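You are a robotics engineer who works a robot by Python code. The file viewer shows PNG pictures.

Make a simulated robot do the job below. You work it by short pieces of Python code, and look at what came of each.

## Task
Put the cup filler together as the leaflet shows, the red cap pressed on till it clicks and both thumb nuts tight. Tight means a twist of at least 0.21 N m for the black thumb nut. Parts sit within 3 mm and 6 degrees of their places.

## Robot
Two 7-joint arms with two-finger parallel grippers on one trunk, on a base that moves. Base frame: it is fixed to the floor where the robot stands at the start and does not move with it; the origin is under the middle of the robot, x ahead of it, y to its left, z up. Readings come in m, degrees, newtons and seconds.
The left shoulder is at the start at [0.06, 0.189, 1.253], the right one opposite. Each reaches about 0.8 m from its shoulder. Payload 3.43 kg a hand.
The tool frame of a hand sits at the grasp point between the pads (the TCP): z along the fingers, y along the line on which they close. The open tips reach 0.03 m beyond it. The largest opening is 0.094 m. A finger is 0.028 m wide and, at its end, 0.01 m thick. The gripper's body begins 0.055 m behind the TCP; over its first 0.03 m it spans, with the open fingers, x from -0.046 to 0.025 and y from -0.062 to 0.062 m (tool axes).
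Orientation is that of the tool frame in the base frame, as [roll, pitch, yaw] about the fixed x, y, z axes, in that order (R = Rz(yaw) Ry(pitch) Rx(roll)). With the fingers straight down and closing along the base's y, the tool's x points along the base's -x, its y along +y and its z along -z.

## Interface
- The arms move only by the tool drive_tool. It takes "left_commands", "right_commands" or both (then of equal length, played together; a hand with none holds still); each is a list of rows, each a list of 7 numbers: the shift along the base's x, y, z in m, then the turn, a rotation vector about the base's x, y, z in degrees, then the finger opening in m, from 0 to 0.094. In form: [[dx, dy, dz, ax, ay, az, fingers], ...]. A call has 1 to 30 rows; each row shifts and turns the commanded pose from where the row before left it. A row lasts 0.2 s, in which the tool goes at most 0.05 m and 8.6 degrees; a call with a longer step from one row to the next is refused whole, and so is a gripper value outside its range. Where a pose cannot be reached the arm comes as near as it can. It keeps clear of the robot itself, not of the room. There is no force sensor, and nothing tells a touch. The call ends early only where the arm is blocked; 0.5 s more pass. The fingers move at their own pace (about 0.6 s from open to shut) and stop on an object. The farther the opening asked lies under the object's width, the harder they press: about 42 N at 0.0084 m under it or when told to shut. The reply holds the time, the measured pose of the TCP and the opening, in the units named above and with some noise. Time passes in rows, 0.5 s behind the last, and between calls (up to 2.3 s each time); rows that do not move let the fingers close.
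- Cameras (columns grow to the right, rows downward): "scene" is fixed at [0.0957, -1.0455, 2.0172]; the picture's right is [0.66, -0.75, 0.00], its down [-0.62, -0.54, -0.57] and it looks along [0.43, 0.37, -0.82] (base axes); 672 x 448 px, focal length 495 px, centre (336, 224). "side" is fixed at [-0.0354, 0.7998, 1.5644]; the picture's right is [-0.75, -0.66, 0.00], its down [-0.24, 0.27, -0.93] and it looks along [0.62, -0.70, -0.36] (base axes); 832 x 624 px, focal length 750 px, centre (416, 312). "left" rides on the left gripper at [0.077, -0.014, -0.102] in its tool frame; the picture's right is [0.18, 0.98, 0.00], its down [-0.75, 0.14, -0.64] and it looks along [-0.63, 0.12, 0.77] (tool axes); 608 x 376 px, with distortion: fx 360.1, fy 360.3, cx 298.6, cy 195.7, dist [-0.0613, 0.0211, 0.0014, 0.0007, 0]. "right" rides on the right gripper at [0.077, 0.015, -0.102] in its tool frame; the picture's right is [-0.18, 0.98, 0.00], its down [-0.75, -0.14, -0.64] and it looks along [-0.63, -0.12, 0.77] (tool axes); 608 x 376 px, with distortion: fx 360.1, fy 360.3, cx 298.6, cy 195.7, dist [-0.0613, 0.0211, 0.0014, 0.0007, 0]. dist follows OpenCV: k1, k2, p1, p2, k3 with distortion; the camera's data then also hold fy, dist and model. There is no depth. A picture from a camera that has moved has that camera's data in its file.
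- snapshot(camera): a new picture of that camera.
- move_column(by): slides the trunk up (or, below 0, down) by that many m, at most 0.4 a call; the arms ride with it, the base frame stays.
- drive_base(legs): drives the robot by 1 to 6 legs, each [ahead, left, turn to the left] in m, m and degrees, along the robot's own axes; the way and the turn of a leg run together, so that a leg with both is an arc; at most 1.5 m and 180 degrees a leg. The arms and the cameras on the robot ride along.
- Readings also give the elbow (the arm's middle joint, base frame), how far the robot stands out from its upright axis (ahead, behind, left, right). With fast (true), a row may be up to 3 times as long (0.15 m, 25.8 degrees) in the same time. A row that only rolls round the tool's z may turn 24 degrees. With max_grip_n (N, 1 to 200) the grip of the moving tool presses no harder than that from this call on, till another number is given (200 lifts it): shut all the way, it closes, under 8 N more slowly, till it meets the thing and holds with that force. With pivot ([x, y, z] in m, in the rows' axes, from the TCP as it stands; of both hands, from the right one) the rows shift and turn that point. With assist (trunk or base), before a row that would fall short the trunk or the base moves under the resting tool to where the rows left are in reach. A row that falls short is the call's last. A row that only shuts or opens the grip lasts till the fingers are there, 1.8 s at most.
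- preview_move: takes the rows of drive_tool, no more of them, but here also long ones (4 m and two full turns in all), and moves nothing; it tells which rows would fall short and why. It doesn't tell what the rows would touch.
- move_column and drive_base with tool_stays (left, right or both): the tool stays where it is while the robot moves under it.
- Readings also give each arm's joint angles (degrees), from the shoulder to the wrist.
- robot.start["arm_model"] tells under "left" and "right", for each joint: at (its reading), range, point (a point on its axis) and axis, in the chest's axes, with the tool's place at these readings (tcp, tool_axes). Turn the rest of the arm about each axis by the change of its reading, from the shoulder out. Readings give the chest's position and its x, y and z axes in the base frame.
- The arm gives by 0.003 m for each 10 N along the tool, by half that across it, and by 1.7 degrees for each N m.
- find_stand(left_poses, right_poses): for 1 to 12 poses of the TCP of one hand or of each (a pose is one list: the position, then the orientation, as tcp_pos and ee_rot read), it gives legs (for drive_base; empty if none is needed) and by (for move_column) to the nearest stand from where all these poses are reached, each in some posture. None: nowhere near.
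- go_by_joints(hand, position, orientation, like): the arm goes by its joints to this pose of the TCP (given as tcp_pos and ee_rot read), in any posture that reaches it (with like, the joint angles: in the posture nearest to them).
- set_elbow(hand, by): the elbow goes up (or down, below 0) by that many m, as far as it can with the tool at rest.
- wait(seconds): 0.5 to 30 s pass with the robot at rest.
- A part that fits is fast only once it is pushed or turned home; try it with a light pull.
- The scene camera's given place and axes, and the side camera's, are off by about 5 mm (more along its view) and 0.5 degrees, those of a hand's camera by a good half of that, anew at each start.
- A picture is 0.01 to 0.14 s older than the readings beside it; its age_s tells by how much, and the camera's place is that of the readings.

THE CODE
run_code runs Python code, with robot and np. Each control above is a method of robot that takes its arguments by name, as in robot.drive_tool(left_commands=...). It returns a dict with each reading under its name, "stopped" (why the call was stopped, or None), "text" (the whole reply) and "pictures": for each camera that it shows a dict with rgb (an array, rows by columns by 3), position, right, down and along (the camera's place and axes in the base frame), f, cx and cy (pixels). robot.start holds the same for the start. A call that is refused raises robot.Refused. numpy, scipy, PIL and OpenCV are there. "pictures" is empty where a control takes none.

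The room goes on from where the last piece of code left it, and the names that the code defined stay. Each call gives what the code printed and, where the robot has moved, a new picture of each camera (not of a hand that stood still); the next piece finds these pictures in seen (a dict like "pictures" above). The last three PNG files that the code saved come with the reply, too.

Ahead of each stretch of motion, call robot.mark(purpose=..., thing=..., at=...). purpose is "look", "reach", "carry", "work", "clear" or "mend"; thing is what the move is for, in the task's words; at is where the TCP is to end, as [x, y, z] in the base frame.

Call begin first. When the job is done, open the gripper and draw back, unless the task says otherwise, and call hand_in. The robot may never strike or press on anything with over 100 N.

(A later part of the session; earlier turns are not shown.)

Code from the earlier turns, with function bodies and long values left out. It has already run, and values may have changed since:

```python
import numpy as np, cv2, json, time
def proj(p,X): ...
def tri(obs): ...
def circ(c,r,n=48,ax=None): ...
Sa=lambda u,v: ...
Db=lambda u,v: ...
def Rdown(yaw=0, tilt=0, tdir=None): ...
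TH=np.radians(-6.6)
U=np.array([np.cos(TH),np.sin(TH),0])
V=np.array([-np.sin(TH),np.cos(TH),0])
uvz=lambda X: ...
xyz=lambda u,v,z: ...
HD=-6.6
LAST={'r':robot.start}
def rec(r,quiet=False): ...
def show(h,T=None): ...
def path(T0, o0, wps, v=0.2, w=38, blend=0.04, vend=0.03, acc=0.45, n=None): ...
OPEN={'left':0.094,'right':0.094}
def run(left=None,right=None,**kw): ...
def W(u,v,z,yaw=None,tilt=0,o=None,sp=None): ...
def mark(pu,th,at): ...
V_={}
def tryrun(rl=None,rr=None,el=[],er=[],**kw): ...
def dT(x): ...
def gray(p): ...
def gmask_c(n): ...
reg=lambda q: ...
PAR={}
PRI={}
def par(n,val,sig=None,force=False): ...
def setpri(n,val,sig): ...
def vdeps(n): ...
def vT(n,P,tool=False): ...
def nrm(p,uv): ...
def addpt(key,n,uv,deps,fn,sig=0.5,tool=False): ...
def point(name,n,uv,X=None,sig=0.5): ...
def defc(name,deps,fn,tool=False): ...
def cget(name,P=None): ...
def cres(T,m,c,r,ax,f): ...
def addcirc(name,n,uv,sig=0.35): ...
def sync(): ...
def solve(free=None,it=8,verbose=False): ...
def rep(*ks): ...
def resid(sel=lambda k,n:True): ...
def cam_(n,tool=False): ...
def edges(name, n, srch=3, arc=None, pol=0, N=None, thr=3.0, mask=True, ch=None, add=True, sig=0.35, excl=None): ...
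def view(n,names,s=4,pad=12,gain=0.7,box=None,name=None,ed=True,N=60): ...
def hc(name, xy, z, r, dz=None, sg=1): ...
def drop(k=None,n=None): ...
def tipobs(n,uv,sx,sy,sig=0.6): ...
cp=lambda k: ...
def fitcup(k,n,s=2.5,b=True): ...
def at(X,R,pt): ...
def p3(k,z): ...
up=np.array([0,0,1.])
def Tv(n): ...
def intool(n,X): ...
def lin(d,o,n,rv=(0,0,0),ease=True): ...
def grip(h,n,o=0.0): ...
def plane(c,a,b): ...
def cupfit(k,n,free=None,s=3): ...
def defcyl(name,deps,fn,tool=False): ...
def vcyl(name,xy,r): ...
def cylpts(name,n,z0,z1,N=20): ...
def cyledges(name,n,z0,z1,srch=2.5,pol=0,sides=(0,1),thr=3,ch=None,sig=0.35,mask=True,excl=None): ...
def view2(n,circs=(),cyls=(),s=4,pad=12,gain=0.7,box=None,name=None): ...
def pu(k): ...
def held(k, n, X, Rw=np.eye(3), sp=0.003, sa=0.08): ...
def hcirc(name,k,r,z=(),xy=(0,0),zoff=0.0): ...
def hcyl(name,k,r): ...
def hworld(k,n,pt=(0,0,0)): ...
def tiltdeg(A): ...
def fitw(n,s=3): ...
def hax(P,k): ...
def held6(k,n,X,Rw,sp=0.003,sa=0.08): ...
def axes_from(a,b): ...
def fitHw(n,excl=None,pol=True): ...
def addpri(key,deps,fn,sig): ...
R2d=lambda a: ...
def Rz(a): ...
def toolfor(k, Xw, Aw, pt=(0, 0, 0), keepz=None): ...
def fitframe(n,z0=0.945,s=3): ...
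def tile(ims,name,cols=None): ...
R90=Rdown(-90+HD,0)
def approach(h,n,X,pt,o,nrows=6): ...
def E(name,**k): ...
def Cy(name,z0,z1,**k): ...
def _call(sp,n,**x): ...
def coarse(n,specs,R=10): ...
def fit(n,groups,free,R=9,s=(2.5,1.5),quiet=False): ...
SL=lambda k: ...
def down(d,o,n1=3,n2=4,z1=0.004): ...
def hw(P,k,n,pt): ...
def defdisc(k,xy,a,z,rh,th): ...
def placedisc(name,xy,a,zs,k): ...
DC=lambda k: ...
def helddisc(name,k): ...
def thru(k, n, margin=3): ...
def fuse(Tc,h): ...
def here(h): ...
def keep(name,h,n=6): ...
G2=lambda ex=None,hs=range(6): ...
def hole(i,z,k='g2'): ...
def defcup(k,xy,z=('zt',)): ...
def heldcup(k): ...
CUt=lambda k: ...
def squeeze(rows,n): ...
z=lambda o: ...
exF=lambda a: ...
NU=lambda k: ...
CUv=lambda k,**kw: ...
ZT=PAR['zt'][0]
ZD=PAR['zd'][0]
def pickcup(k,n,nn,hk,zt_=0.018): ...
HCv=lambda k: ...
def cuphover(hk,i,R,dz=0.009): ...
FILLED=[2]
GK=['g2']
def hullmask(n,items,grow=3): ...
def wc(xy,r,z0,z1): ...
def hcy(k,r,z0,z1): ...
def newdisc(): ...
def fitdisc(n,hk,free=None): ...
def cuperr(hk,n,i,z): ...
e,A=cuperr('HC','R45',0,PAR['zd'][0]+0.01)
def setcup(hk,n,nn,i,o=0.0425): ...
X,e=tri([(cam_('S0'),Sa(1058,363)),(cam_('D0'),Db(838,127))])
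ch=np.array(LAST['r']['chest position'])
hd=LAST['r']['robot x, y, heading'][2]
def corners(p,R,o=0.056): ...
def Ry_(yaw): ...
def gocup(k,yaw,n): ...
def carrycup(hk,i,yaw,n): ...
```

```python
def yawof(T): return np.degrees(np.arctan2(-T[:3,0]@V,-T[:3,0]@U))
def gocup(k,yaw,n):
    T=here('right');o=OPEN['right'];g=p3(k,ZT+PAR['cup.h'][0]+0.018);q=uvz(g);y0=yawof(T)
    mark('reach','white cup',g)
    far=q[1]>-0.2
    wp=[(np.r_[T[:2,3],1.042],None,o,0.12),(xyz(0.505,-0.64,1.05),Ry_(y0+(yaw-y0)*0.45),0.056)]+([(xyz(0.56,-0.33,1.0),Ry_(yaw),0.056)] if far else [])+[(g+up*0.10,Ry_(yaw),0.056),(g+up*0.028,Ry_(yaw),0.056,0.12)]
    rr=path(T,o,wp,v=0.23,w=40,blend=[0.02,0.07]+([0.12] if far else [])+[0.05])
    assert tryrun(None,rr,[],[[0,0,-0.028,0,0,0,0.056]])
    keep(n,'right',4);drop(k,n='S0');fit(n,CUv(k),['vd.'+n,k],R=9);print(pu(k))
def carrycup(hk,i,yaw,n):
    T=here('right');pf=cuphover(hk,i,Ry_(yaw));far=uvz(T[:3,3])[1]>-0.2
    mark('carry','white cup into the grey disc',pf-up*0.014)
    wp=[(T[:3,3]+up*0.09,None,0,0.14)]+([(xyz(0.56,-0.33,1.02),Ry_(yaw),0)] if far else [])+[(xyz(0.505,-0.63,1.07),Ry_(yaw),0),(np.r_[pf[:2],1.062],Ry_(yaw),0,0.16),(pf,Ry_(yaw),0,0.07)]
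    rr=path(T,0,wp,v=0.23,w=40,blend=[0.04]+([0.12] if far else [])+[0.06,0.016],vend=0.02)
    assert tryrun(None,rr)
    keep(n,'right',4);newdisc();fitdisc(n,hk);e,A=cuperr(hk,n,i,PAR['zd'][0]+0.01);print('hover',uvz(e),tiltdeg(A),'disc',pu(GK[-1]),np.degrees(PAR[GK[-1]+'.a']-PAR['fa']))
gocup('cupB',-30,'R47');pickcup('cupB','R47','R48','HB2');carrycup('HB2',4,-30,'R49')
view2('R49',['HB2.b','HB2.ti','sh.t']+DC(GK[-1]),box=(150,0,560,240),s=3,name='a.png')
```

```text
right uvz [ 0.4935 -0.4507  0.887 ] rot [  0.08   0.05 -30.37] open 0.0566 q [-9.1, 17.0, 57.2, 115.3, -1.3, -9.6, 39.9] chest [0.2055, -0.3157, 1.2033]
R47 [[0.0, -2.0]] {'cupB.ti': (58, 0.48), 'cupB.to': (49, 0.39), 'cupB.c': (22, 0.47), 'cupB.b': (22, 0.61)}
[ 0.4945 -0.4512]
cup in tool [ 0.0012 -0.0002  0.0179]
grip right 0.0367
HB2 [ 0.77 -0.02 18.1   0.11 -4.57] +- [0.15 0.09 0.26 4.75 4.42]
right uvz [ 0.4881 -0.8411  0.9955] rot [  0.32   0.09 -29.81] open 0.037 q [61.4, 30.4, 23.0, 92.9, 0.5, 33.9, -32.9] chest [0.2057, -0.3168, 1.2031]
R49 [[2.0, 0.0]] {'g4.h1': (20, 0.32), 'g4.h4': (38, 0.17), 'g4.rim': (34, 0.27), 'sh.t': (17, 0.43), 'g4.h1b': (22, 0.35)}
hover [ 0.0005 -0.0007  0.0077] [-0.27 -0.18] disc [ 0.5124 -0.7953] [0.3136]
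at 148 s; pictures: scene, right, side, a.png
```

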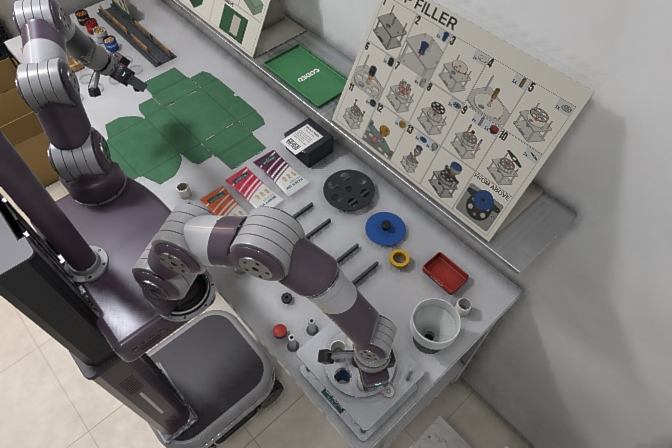

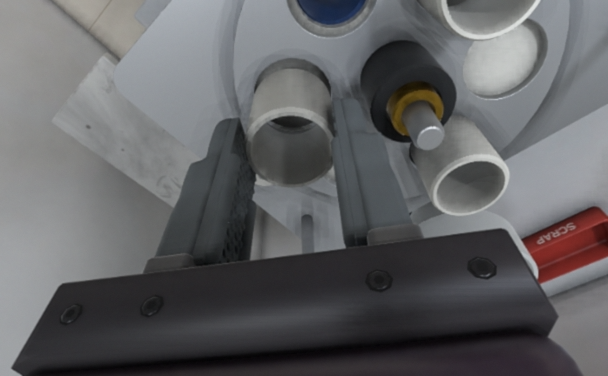

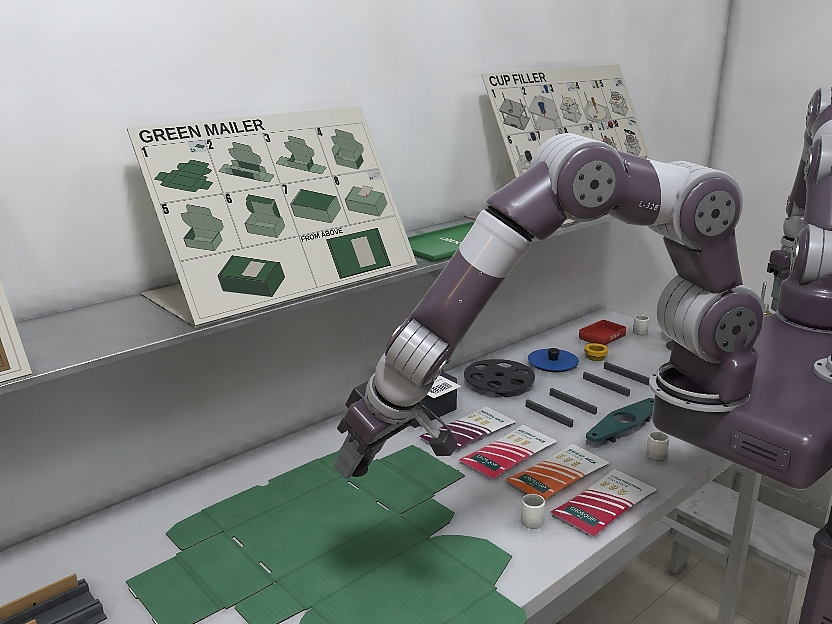

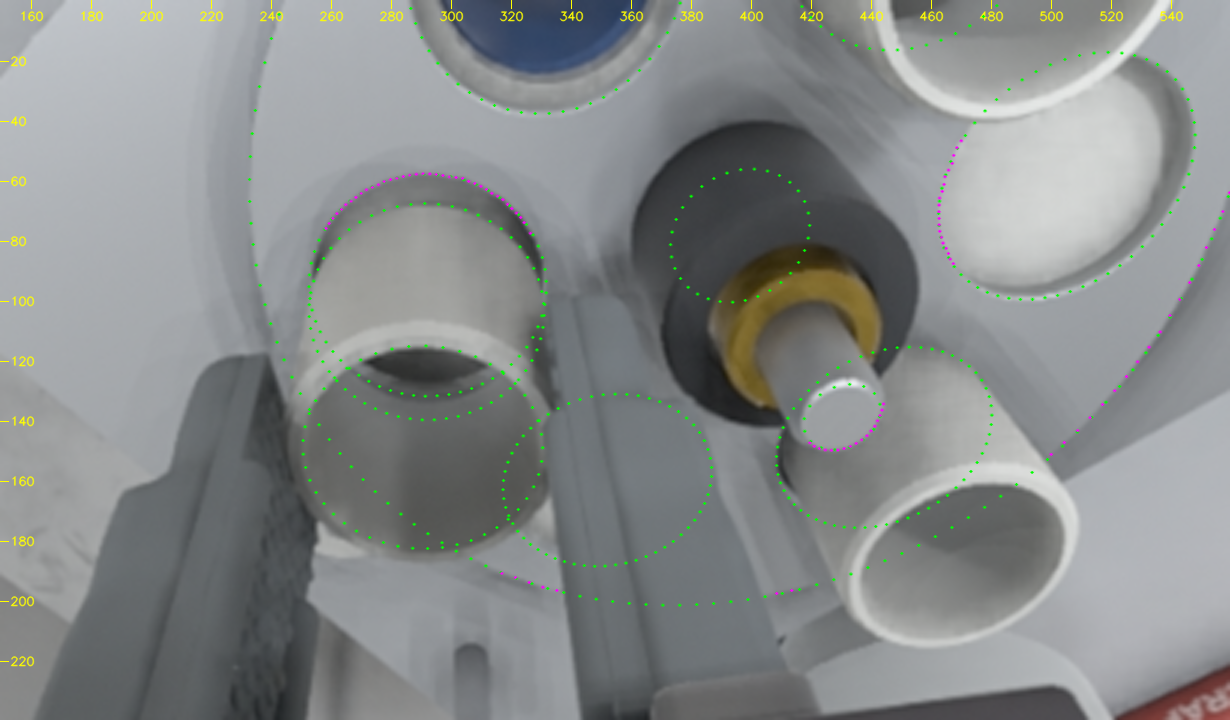

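```python
if setcup('HB2','R49','R50',4):
    gocup('cupA',30,'R51');pickcup('cupA','R51','R52','HA');carrycup('HA',5,30,'R53')
```

```text
R50 [[-1.5, -2.0]] {'g4.h1': (19, 0.39), 'g4.rim': (37, 0.38), 'sh.t': (17, 0.24), 'g4.h1b': (24, 0.54)}
after [-0.0003 -0.0001  0.0008] [-0.26 -0.14]
right right hand would fall short: row 12, 13, 14, 15, 16, 17, 18, 19 (row 12: the arm would meet the robot's body; short by 0.029 m and 3.0 degrees; another posture of the arm reaches the last pose; with assist the robot looks for a place from which the rows are in reach)
Traceback (most recent call last):
  File "code78", line 3, in <module>
    gocup('cupA',30,'R51');pickcup('cupA','R51','R52','HA');carrycup('HA',5,30,'R53')
    ~~~~~^^^^^^^^^^^^^^^^^
  File "code77", line 9, in gocup
    assert tryrun(None,rr,[],[[0,0,-0.028,0,0,0,0.056]])
           ~~~~~~^^^^^^^^^^^^^^^^^^^^^^^^^^^^^^^^^^^^^^^
AssertionError
at 150 s; pictures: scene, right, side
```

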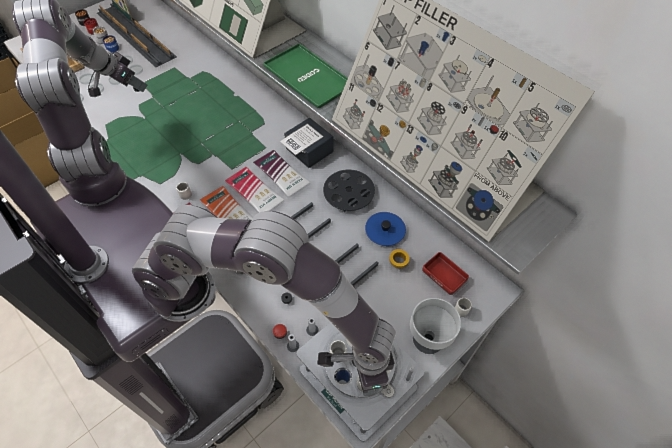

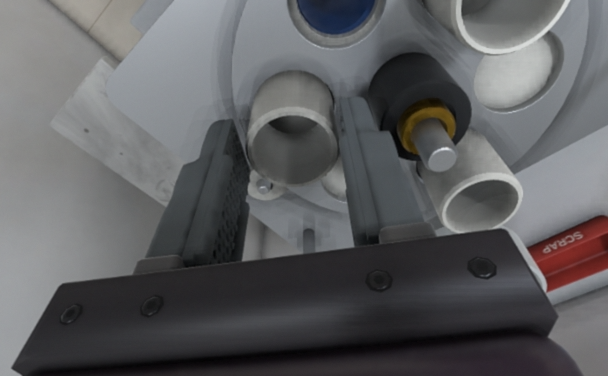

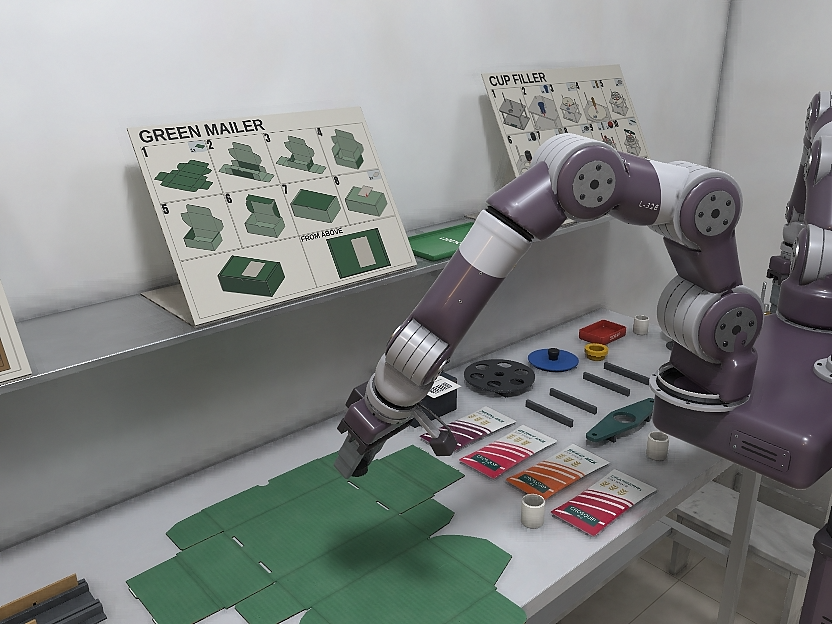

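```python
def gocup(k,yaw,n):
    T=here('right');o=OPEN['right'];g=p3(k,ZT+PAR['cup.h'][0]+0.018);q=uvz(g);y0=yawof(T)
    mark('reach','white cup',g)
    wp=[(np.r_[T[:2,3],1.042],None,o,0.12),(xyz(0.535,-0.66,1.055),Ry_(y0+(yaw-y0)*0.4),0.056),(xyz(0.57,-0.44,1.0),Ry_(yaw),0.056),(g+up*0.10+U*0.015,Ry_(yaw),0.056),(g+up*0.028,Ry_(yaw),0.056,0.12)]
    rr=path(T,o,wp,v=0.23,w=40,blend=[0.02,0.07,0.1,0.04])
    assert tryrun(None,rr,[],[[0,0,-0.028,0,0,0,0.056]])
    keep(n,'right',4);drop(k,n='S0');fit(n,CUv(k),['vd.'+n,k],R=9);print(pu(k))
def carrycup(hk,i,yaw,n):
    T=here('right');pf=cuphover(hk,i,Ry_(yaw));y0=yawof(T)
    mark('carry','white cup into the grey disc',pf-up*0.014)
    wp=[(T[:3,3]+up*0.08+U*0.01,None,0,0.14),(xyz(0.57,-0.44,1.02),Ry_(y0+(yaw-y0)*0.2),0),(xyz(0.53,-0.64,1.085),Ry_(y0+(yaw-y0)*0.65),0),(np.r_[pf[:2],1.066],Ry_(yaw),0,0.16),(pf,Ry_(yaw),0,0.07)]
    rr=path(T,0,wp,v=0.23,w=40,blend=[0.04,0.1,0.06,0.016],vend=0.02)
    assert tryrun(None,rr)
    keep(n,'right',4);newdisc();fitdisc(n,hk);e,A=cuperr(hk,n,i,PAR['zd'][0]+0.01);print('hover',uvz(e),tiltdeg(A),'disc',pu(GK[-1]),np.degrees(PAR[GK[-1]+'.a']-PAR['fa']))
gocup('cupA',-55,'R51');pickcup('cupA','R51','R52','HA');carrycup('HA',1,-30,'R53')
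view2('R53',['HA.b','HA.ti','sh.t']+DC(GK[-1]),box=(60,0,420,240),s=3,name='a.png')
```

```text
right uvz [ 0.4875 -0.3536  0.8871] rot [ -0.07  -0.16 -54.88] open 0.0561 q [-34.8, 15.2, 59.9, 107.2, 2.8, -2.3, 86.0] chest [0.206, -0.3152, 1.2037]
R51 [[1.0, 0.5]] {'cupA.ti': (59, 0.53), 'cupA.to': (41, 0.58), 'cupA.c': (23, 0.23), 'cupA.b': (27, 0.57)}
[ 0.4862 -0.3532]
cup in tool [-0.0015 -0.0012  0.0192]
grip right 0.0369
HA [-0.92 -0.01 19.45 -6.02 -0.32] +- [0.15 0.1  0.26 3.36 5.66]
right uvz [ 0.5358 -0.7509  0.9968] rot [ -0.2    0.05 -30.33] open 0.0369 q [47.6, 24.0, 24.9, 104.4, -0.4, 26.6, -17.9] chest [0.2052, -0.3166, 1.2045]
R53 [[0.5, 1.0]] {'g5.h1': (31, 0.12), 'g5.h3': (16, 0.54), 'g5.rim': (33, 0.2), 'sh.t': (10, 0.21)}
hover [-0.002  -0.0011  0.0079] [0.12 0.2 ] disc [ 0.5126 -0.7953] [0.5052]
at 162 s; pictures: scene, right, side, a.png
```

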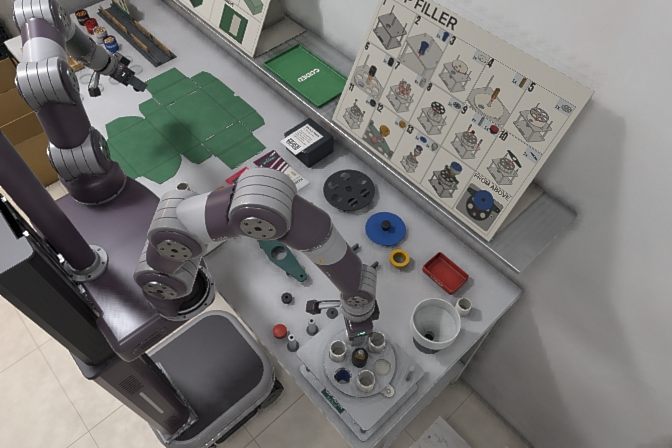

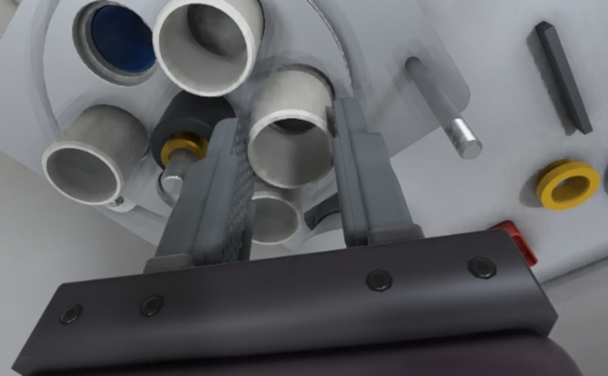

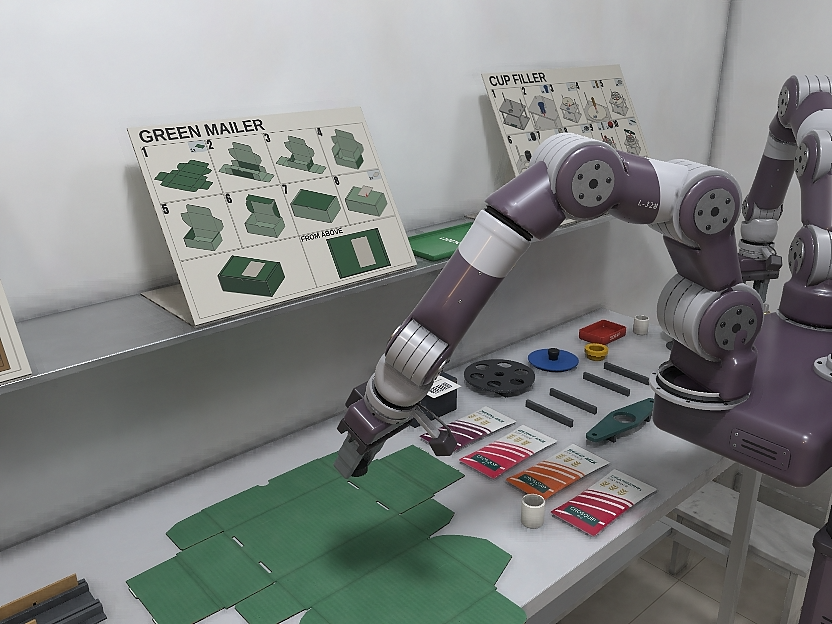

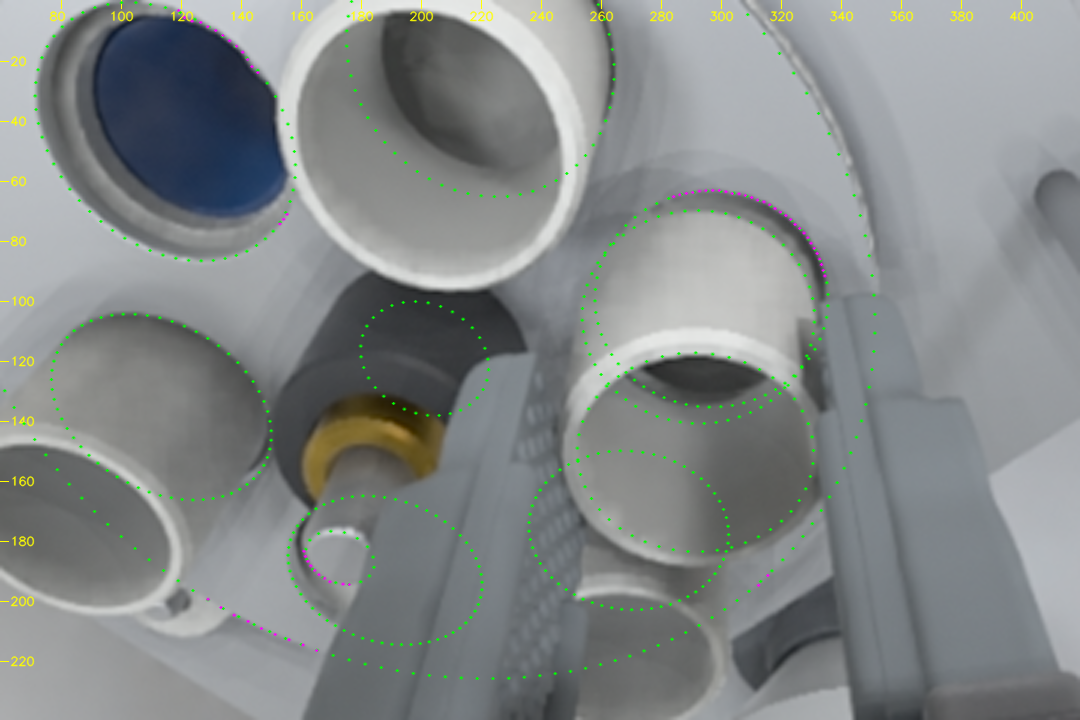

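```python
if setcup('HA','R53','R54',1):
    gocup('cupE',-15,'R55');pickcup('cupE','R55','R56','HE');carrycup('HE',5,30,'R57')
    view2('R57',['HE.b','HE.ti','sh.t']+DC(GK[-1]),box=(200,0,560,240),s=3,name='a.png')
```

```text
R54 [[0.5, 1.5]] {'g5.h1': (4, 0.45), 'g5.h3': (12, 0.7), 'g5.rim': (38, 0.24), 'sh.t': (13, 0.33)}
after [ 0.0018 -0.0003  0.0007] [0.23 0.19]
right uvz [ 0.5128 -0.0245  0.8872] rot [ -0.2    0.08 -14.97] open 0.0561 q [-65.6, 62.4, 15.7, 62.0, 0.1, 40.0, 79.5] chest [0.2057, -0.3142, 1.2059]
R55 [[0.5, 1.5]] {'cupE.ti': (59, 0.4), 'cupE.to': (49, 0.42), 'cupE.c': (24, 0.25), 'cupE.b': (27, 0.28)}
[ 0.5111 -0.0246]
cup in tool [-0.0004  0.0007  0.0182]
grip right 0.0372
HE [-0.53 -0.1  18.01 -0.98 -3.7 ] +- [0.16 0.09 0.26 5.71 3.8 ]
right uvz [ 0.5384 -0.8407  0.9945] rot [ 0.44 -0.07 30.02] open 0.0372 q [55.3, 34.8, 21.9, 86.0, 0.2, 37.6, -86.4] chest [0.2061, -0.3174, 1.2052]
R57 [[-0.5, 0.5]] {'g6.h3': (6, 0.14), 'g6.h5': (22, 0.55), 'g6.rim': (11, 0.69), 'sh.t': (17, 0.47)}
hover [0.0001 0.0002 0.0069] [-0.02 -0.64] disc [ 0.5125 -0.7952] [0.3789]
at 179 s; pictures: scene, right, side, a.png
```

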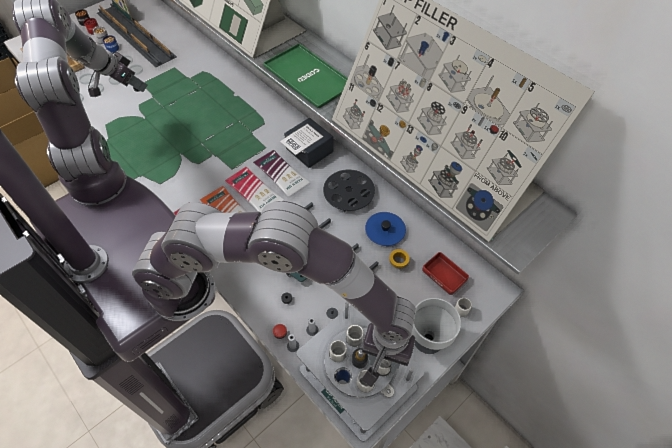

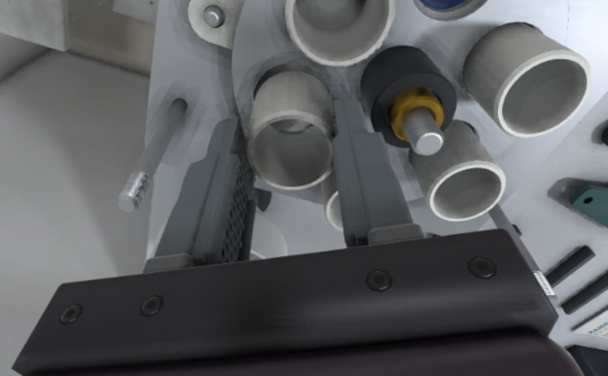

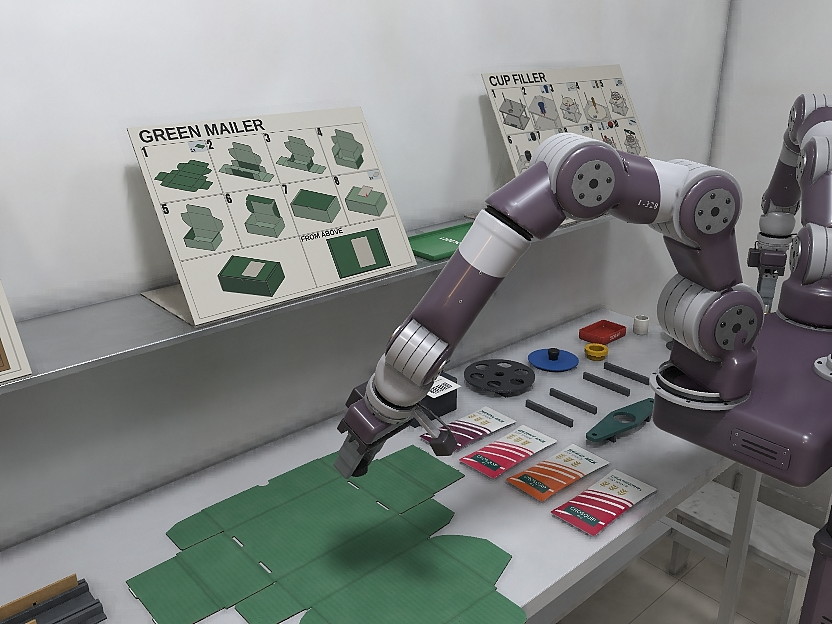

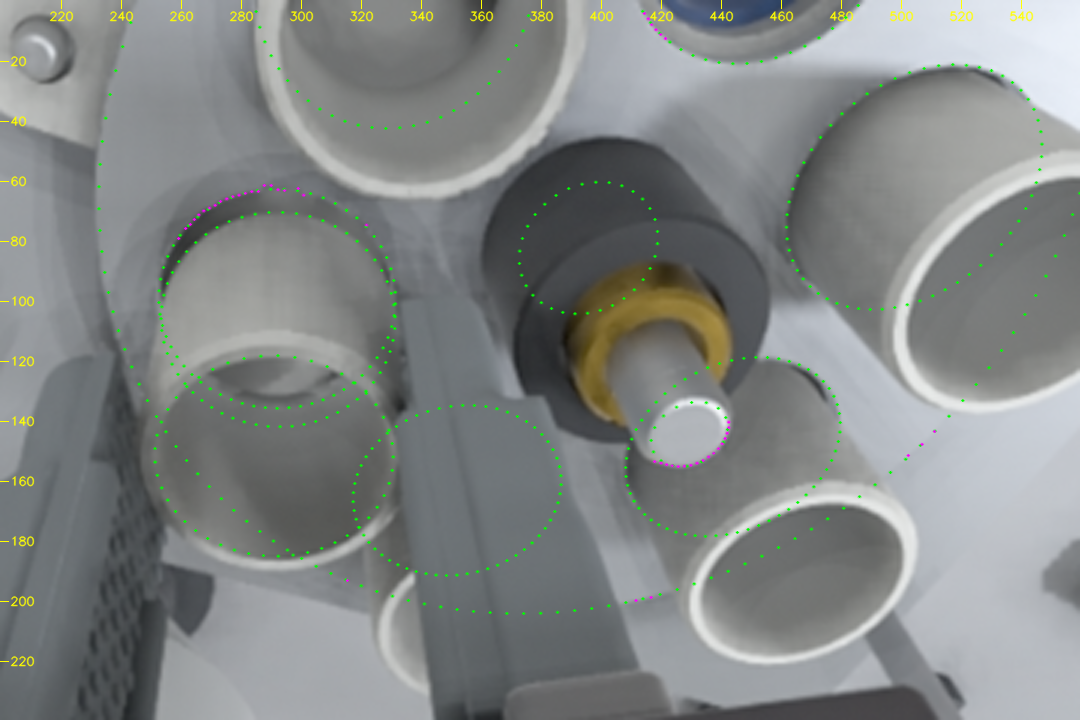

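```python
if setcup('HE','R57','R58',5):
    T=here('right');Rd=Rdown(-70+HD,37);gd=at(p3('cupD',0.8365),Rd,[0,0,0.016])
    mark('reach','white cup behind the hopper',gd)
    rr=path(T,0.0425,[(np.r_[T[:2,3],1.04],None,0.0425,0.12),W(0.66,-0.75,1.04,-20,8,0.056),W(0.775,-0.725,0.935,-62,31,0.056),(gd-Rd[:,2]*0.045,Rd,0.056,0.12)],v=0.2,w=40,blend=[0.02,0.06,0.05])
    if tryrun(None,rr):
        rec(robot.move_column(by=-0.06,tool_stays='right'));show('right');keep('R59','right')
        CUt2=lambda k:[E(k+'.ti',pol=1,arc=(0,80),thr=2),E(k+'.tt',arc=(180,60),thr=2),Cy(k+'.c',0.806,0.836,thr=3),E(k+'.b',arc=(0,60),thr=3)]
        drop('cupD');fit('R59',CUt2('cupD'),['cupD','vd.R59'],R=10);print(pu('cupD'),intool('R59',p3('cupD',0.8365)))
        view2('R59',['cupD.ti','cupD.tt','cupD.b','hp.to','hp.cb'],box=(0,0,420,260),s=3,name='a.png')
```

```text
R58 [[0.0, -2.0]] {'g6.h3': (9, 0.09), 'g6.rim': (10, 0.81), 'sh.t': (17, 0.31)}
after [ 0.0003 -0.0007  0.0012] [ 0.02 -0.69]
right uvz [ 0.829  -0.8151  0.886 ] rot [  0.24 -36.71 -70.22] open 0.0562 q [23.4, 72.7, 25.7, 30.8, -50.3, 33.8, 84.6] chest [0.2064, -0.3167, 1.2048]
right uvz [ 0.8281 -0.8161  0.887 ] rot [ -0.04 -36.84 -69.98] open 0.0562 q [23.4, 62.7, 27.9, 37.1, -48.7, 34.8, 82.5] chest [0.2072, -0.3162, 1.1515]
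R59 [[0.0, 2.5]] {'cupD.ti': (44, 0.74), 'cupD.tt': (37, 0.47), 'cupD.c': (49, 0.42), 'cupD.b': (33, 0.52)}
[ 0.8439 -0.8542] [-0.0024  0.0018  0.0654]
at 188 s; pictures: scene, right, left, side, a.png
```

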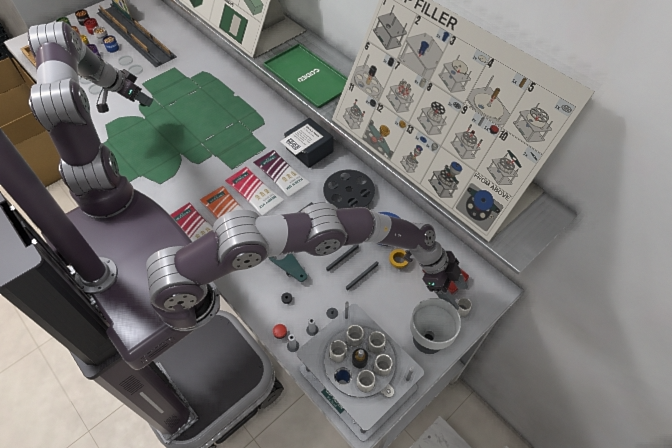

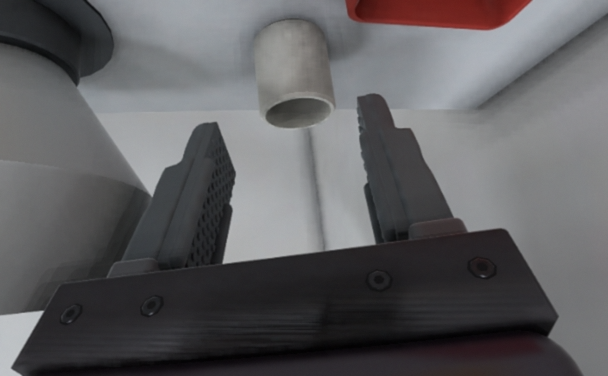

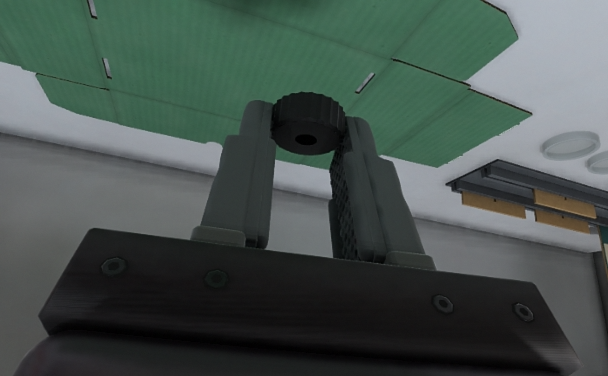

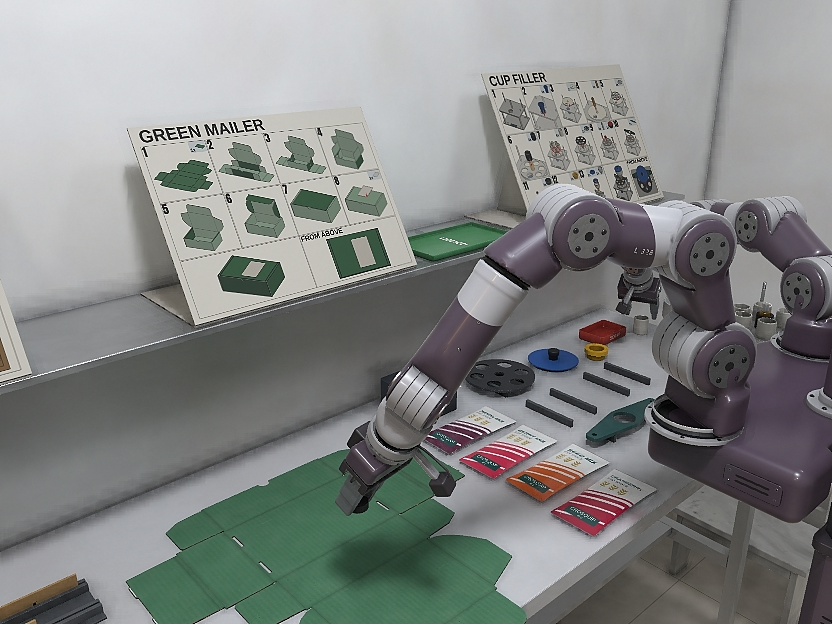

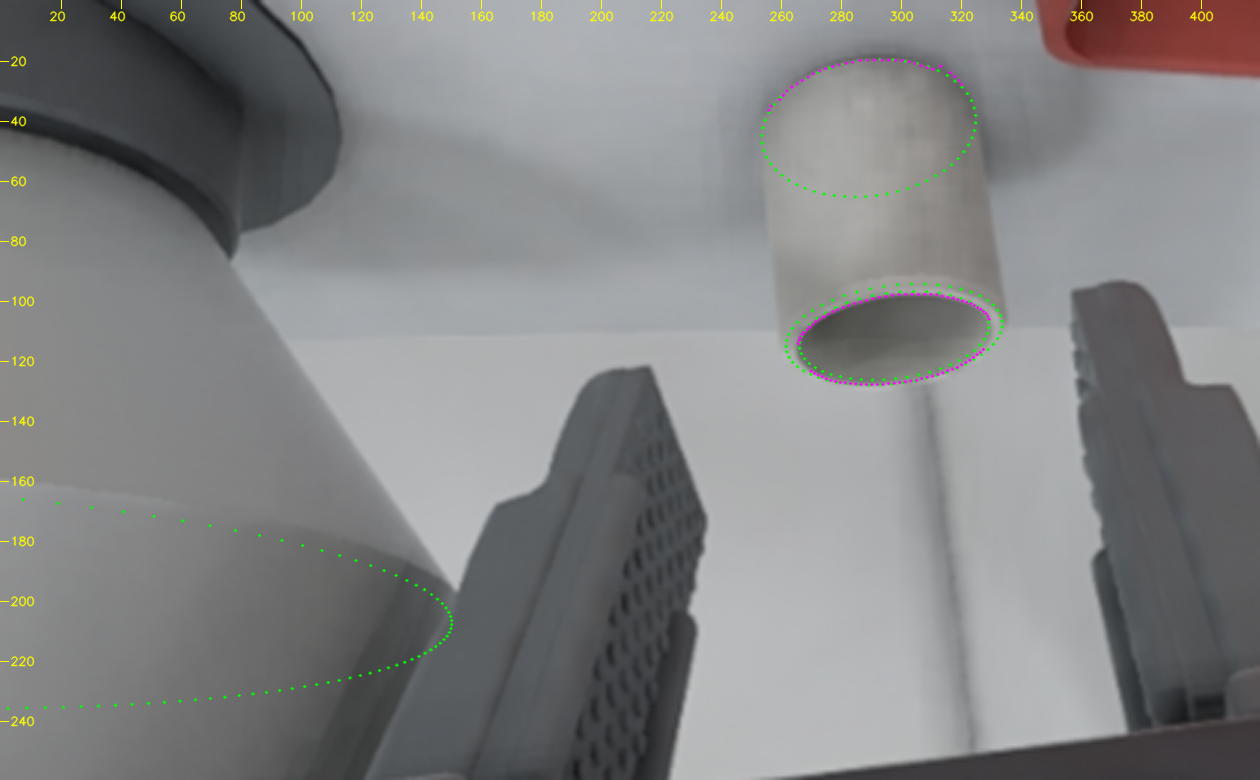

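```python
T=Tv('R59');d=T[:3,:3]@(intool('R59',p3('cupD',0.837))-[0,0,0.017])
assert tryrun(None,lin(d,0.056,8))
keep('R60','right');fit('R60',CUt2('cupD'),['vd.R60','cupD'],R=9);q=intool('R60',p3('cupD',0.837));print(q,pu('cupD'))
assert abs(q[1])<0.003 and abs(q[0])<0.004 and abs(q[2]-0.017)<0.004
r=grip('right',22);keep('R61','right')
held('HD_','R60',p3('cupD',PAR['zt'][0]+PAR['cup.h'][0]),sp=0.0012,sa=0.015);heldcup('HD_');PAR['HD_'][1]=0;PRI['HD_'][0][1]=0
HDs=[E('HD_.ti',thr=1.5,mask=False,arc=(0,50),pol=1),E('HD_.tt',arc=(180,45),mask=False,thr=1.5),E('HD_.b',arc=(0,65),mask=False)]
fit('R61',HDs,['HD_'],R=5);rep('HD_')
T=here('right');Rp=Rdown(-90+HD,37)
pf=hole(3,ZD+0.01+0.009,GK[-1])-Rp@(PAR['HD_'][:3]+hax(PAR,'HD_')@[0,0,-PAR['cup.h'][0]])
mark('carry','white cup into the grey disc',pf-up*0.014)
rr=path(T,0,[(T[:3,3]-T[:3,2]*0.05,None,0,0.1),W(0.775,-0.715,0.945,-70,37),W(0.62,-0.63,1.07,-78,37),(pf+xyz(0.0,0.01,0.075),Rp,0,0.16),(pf,Rp,0,0.06)],v=0.2,w=40,blend=[0.02,0.05,0.06,0.016],vend=0.02)
if tryrun(None,rr,[],[[0,0,-0.014,0,0,0,0]]):
    keep('R62','right');newdisc();fitdisc('R62','HD_');e,A=cuperr('HD_','R62',3,PAR['zd'][0]+0.01);print('hover',uvz(e),tiltdeg(A),'disc',pu(GK[-1]),np.degrees(PAR[GK[-1]+'.a']-PAR['fa']))
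    view2('R62',['HD_.b','HD_.ti','sh.t',GK[-1]+'.rim',GK[-1]+'.h3',GK[-1]+'.h2'],box=(180,0,540,240),s=3,name='a.png')
```

```text
right uvz [ 0.8409 -0.8444  0.8489] rot [ -0.04 -36.7  -70.02] open 0.0562 q [25.6, 80.5, 14.6, 27.2, -42.8, 37.4, 73.7] chest [0.2073, -0.3162, 1.1516]
R60 [[0.5, -4.0]] {'cupD.ti': (57, 0.51), 'cupD.tt': (49, 0.62), 'cupD.c': (57, 0.16), 'cupD.b': (38, 0.23)}
[0.0012 0.0002 0.0151] [ 0.8439 -0.8541]
grip right 0.0371
R61 [[-1.5, 2.0]] {'HD_.ti': (35, 0.6), 'HD_.tt': (37, 0.29), 'HD_.b': (45, 0.15)}
HD_ [-1.76 -0.25 10.84  9.63 -0.93] +- [0.09 0.12 0.17 2.46 4.01]
right uvz [ 0.4609 -0.7882  0.9855] rot [  0.15 -37.37 -90.2 ] open 0.0371 q [47.4, -18.7, 69.8, 102.7, -97.7, 24.0, 133.9] chest [0.2056, -0.3169, 1.1525]
R62 [[0.5, -0.5]] {'g7.h3': (27, 0.1), 'g7.rim': (5, 0.32), 'sh.t': (17, 0.09)}
hover [-0.     -0.0005  0.009 ] [-0.35  0.06] disc [ 0.5125 -0.7952] [0.4755]
at 197 s; pictures: scene, right, side, a.png
```

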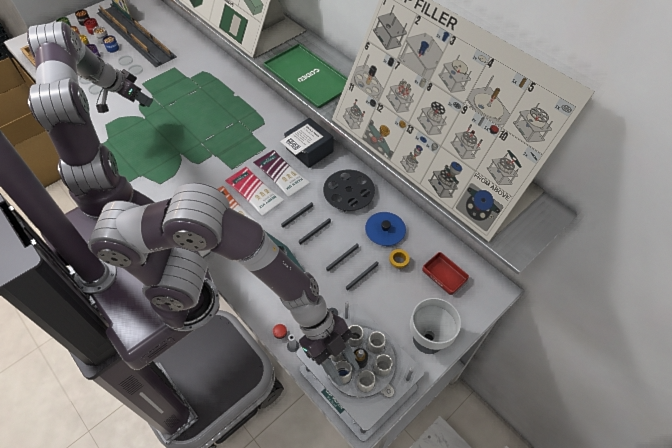

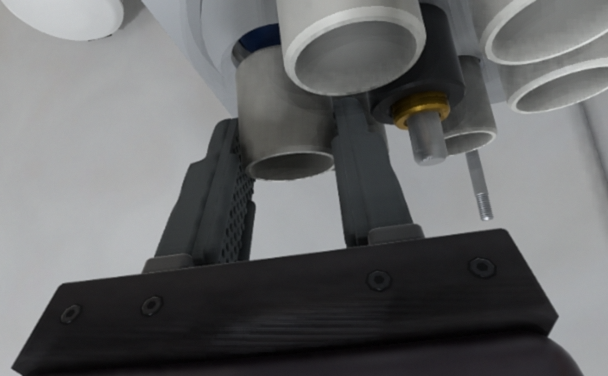

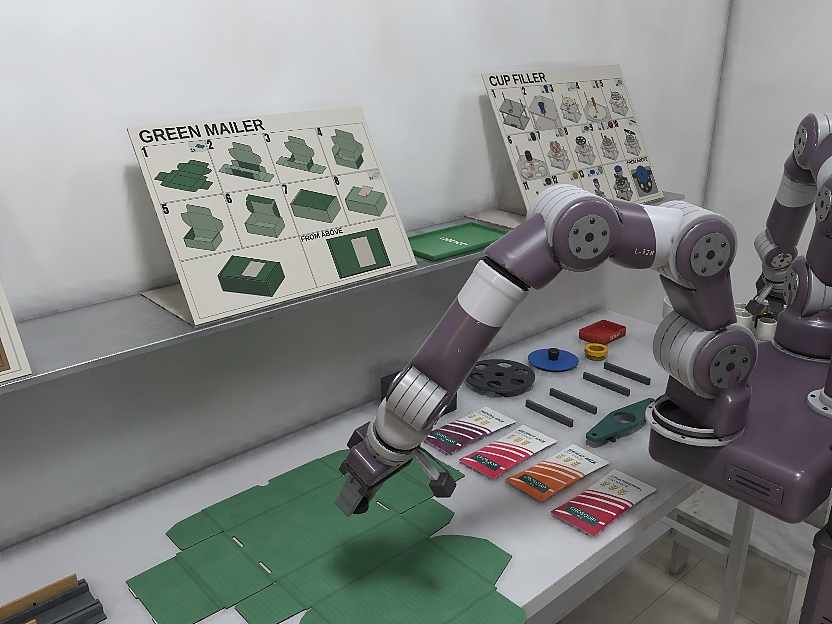

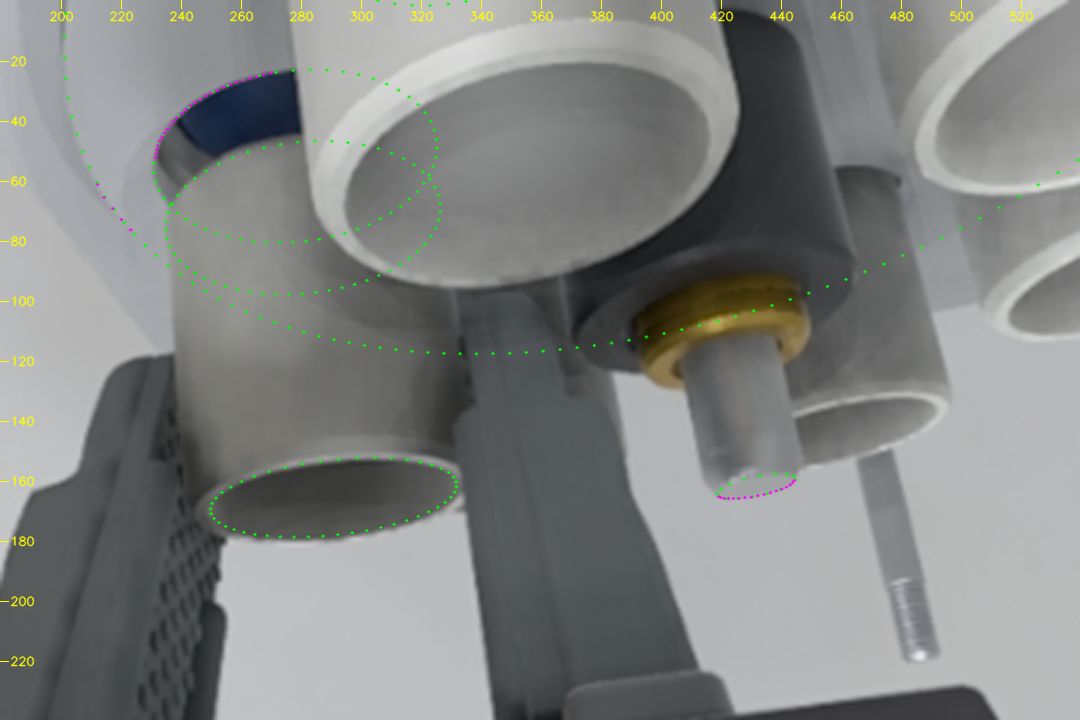

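```python
if setcup('HD_','R62','R63',3):
    T=here('right');kc=p3('k',PAR['k.z'][0]);ka=TH
    gk=kc-U*0.070+up*(0.03-0.005)
    mark('reach','black disc',gk)
    rr=path(T,0.0425,[(T[:3,3]+xyz(0,0.012,0.055),None,0.0425,0.1),W(0.52,-0.64,1.06,-88,30,0.0425),W(0.66,-0.42,0.95,-90,6,0.026),W(0.76,-0.36,0.875,-90,0,0.026),(gk+up*0.016,R90,0.026,0.1)],v=0.2,w=40,blend=[0.02,0.06,0.08,0.04])
    if tryrun(None,rr,[],[[0,0,-0.018,0,0,0,0.026]]):
        keep('R64','right');keep('S7','scene',4);keep('D6','side',3)
        K_=[E('k.c',arc=(0,75),thr=1.5)]+[E('k.h%d'%i,arc=(0,75),thr=1.5) for i in range(6)]+[E('k.rim',arc=(180,115),thr=3,pol=1)]
        fit('R64',K_,None,R=9,s=(3,2,1.5));rep('k.z','k.R','k.rc','k.rh','vd.R64');print(pu('k'),np.degrees(PAR['k.a']-TH),intool('R64',cget('k.h3')[0]))
        view2('R64',DC('k')+['k.h3b','k.h4b','k.cb'],box=(220,0,608,250),s=4,name='a.png',gain=0.45)
```

```text
R63 [[1.0, -2.0]] {'g7.rim': (5, 0.18), 'sh.t': (17, 0.14)}
after [-0.0002  0.0002  0.0017] [-0.35  0.13]
right uvz [ 0.8229 -0.3605  0.8626] rot [  0.15   0.16 -90.05] open 0.0263 q [-13.6, 65.8, 14.3, 49.5, 0.2, 50.2, 102.6] chest [0.208, -0.3153, 1.1562]
R64 [[0.5, 0.0]] {'k.c': (29, 0.37), 'k.h0': (26, 0.7), 'k.h2': (9, 0.41), 'k.h3': (31, 1.03), 'k.h4': (23, 0.49), 'k.h5': (32, 0.55), 'k.rim': (49, 0.18), 'k.h1': (6, 0.46)}
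k.z [819.48] +- [0.43]
k.R [80.92] +- [0.15]
k.rc [11.36] +- [0.08]
k.rh [15.29] +- [0.05]
vd.R64 [ 0.4  -0.12 -0.75 -0.39  1.09 -0.04] +- [0.42 0.43 0.39 0.96 1.01 1.09]
[ 0.8927 -0.3611] [-0.4715] [-0.0007  0.0181  0.0439]
at 205 s; pictures: scene, right, side, a.png
```

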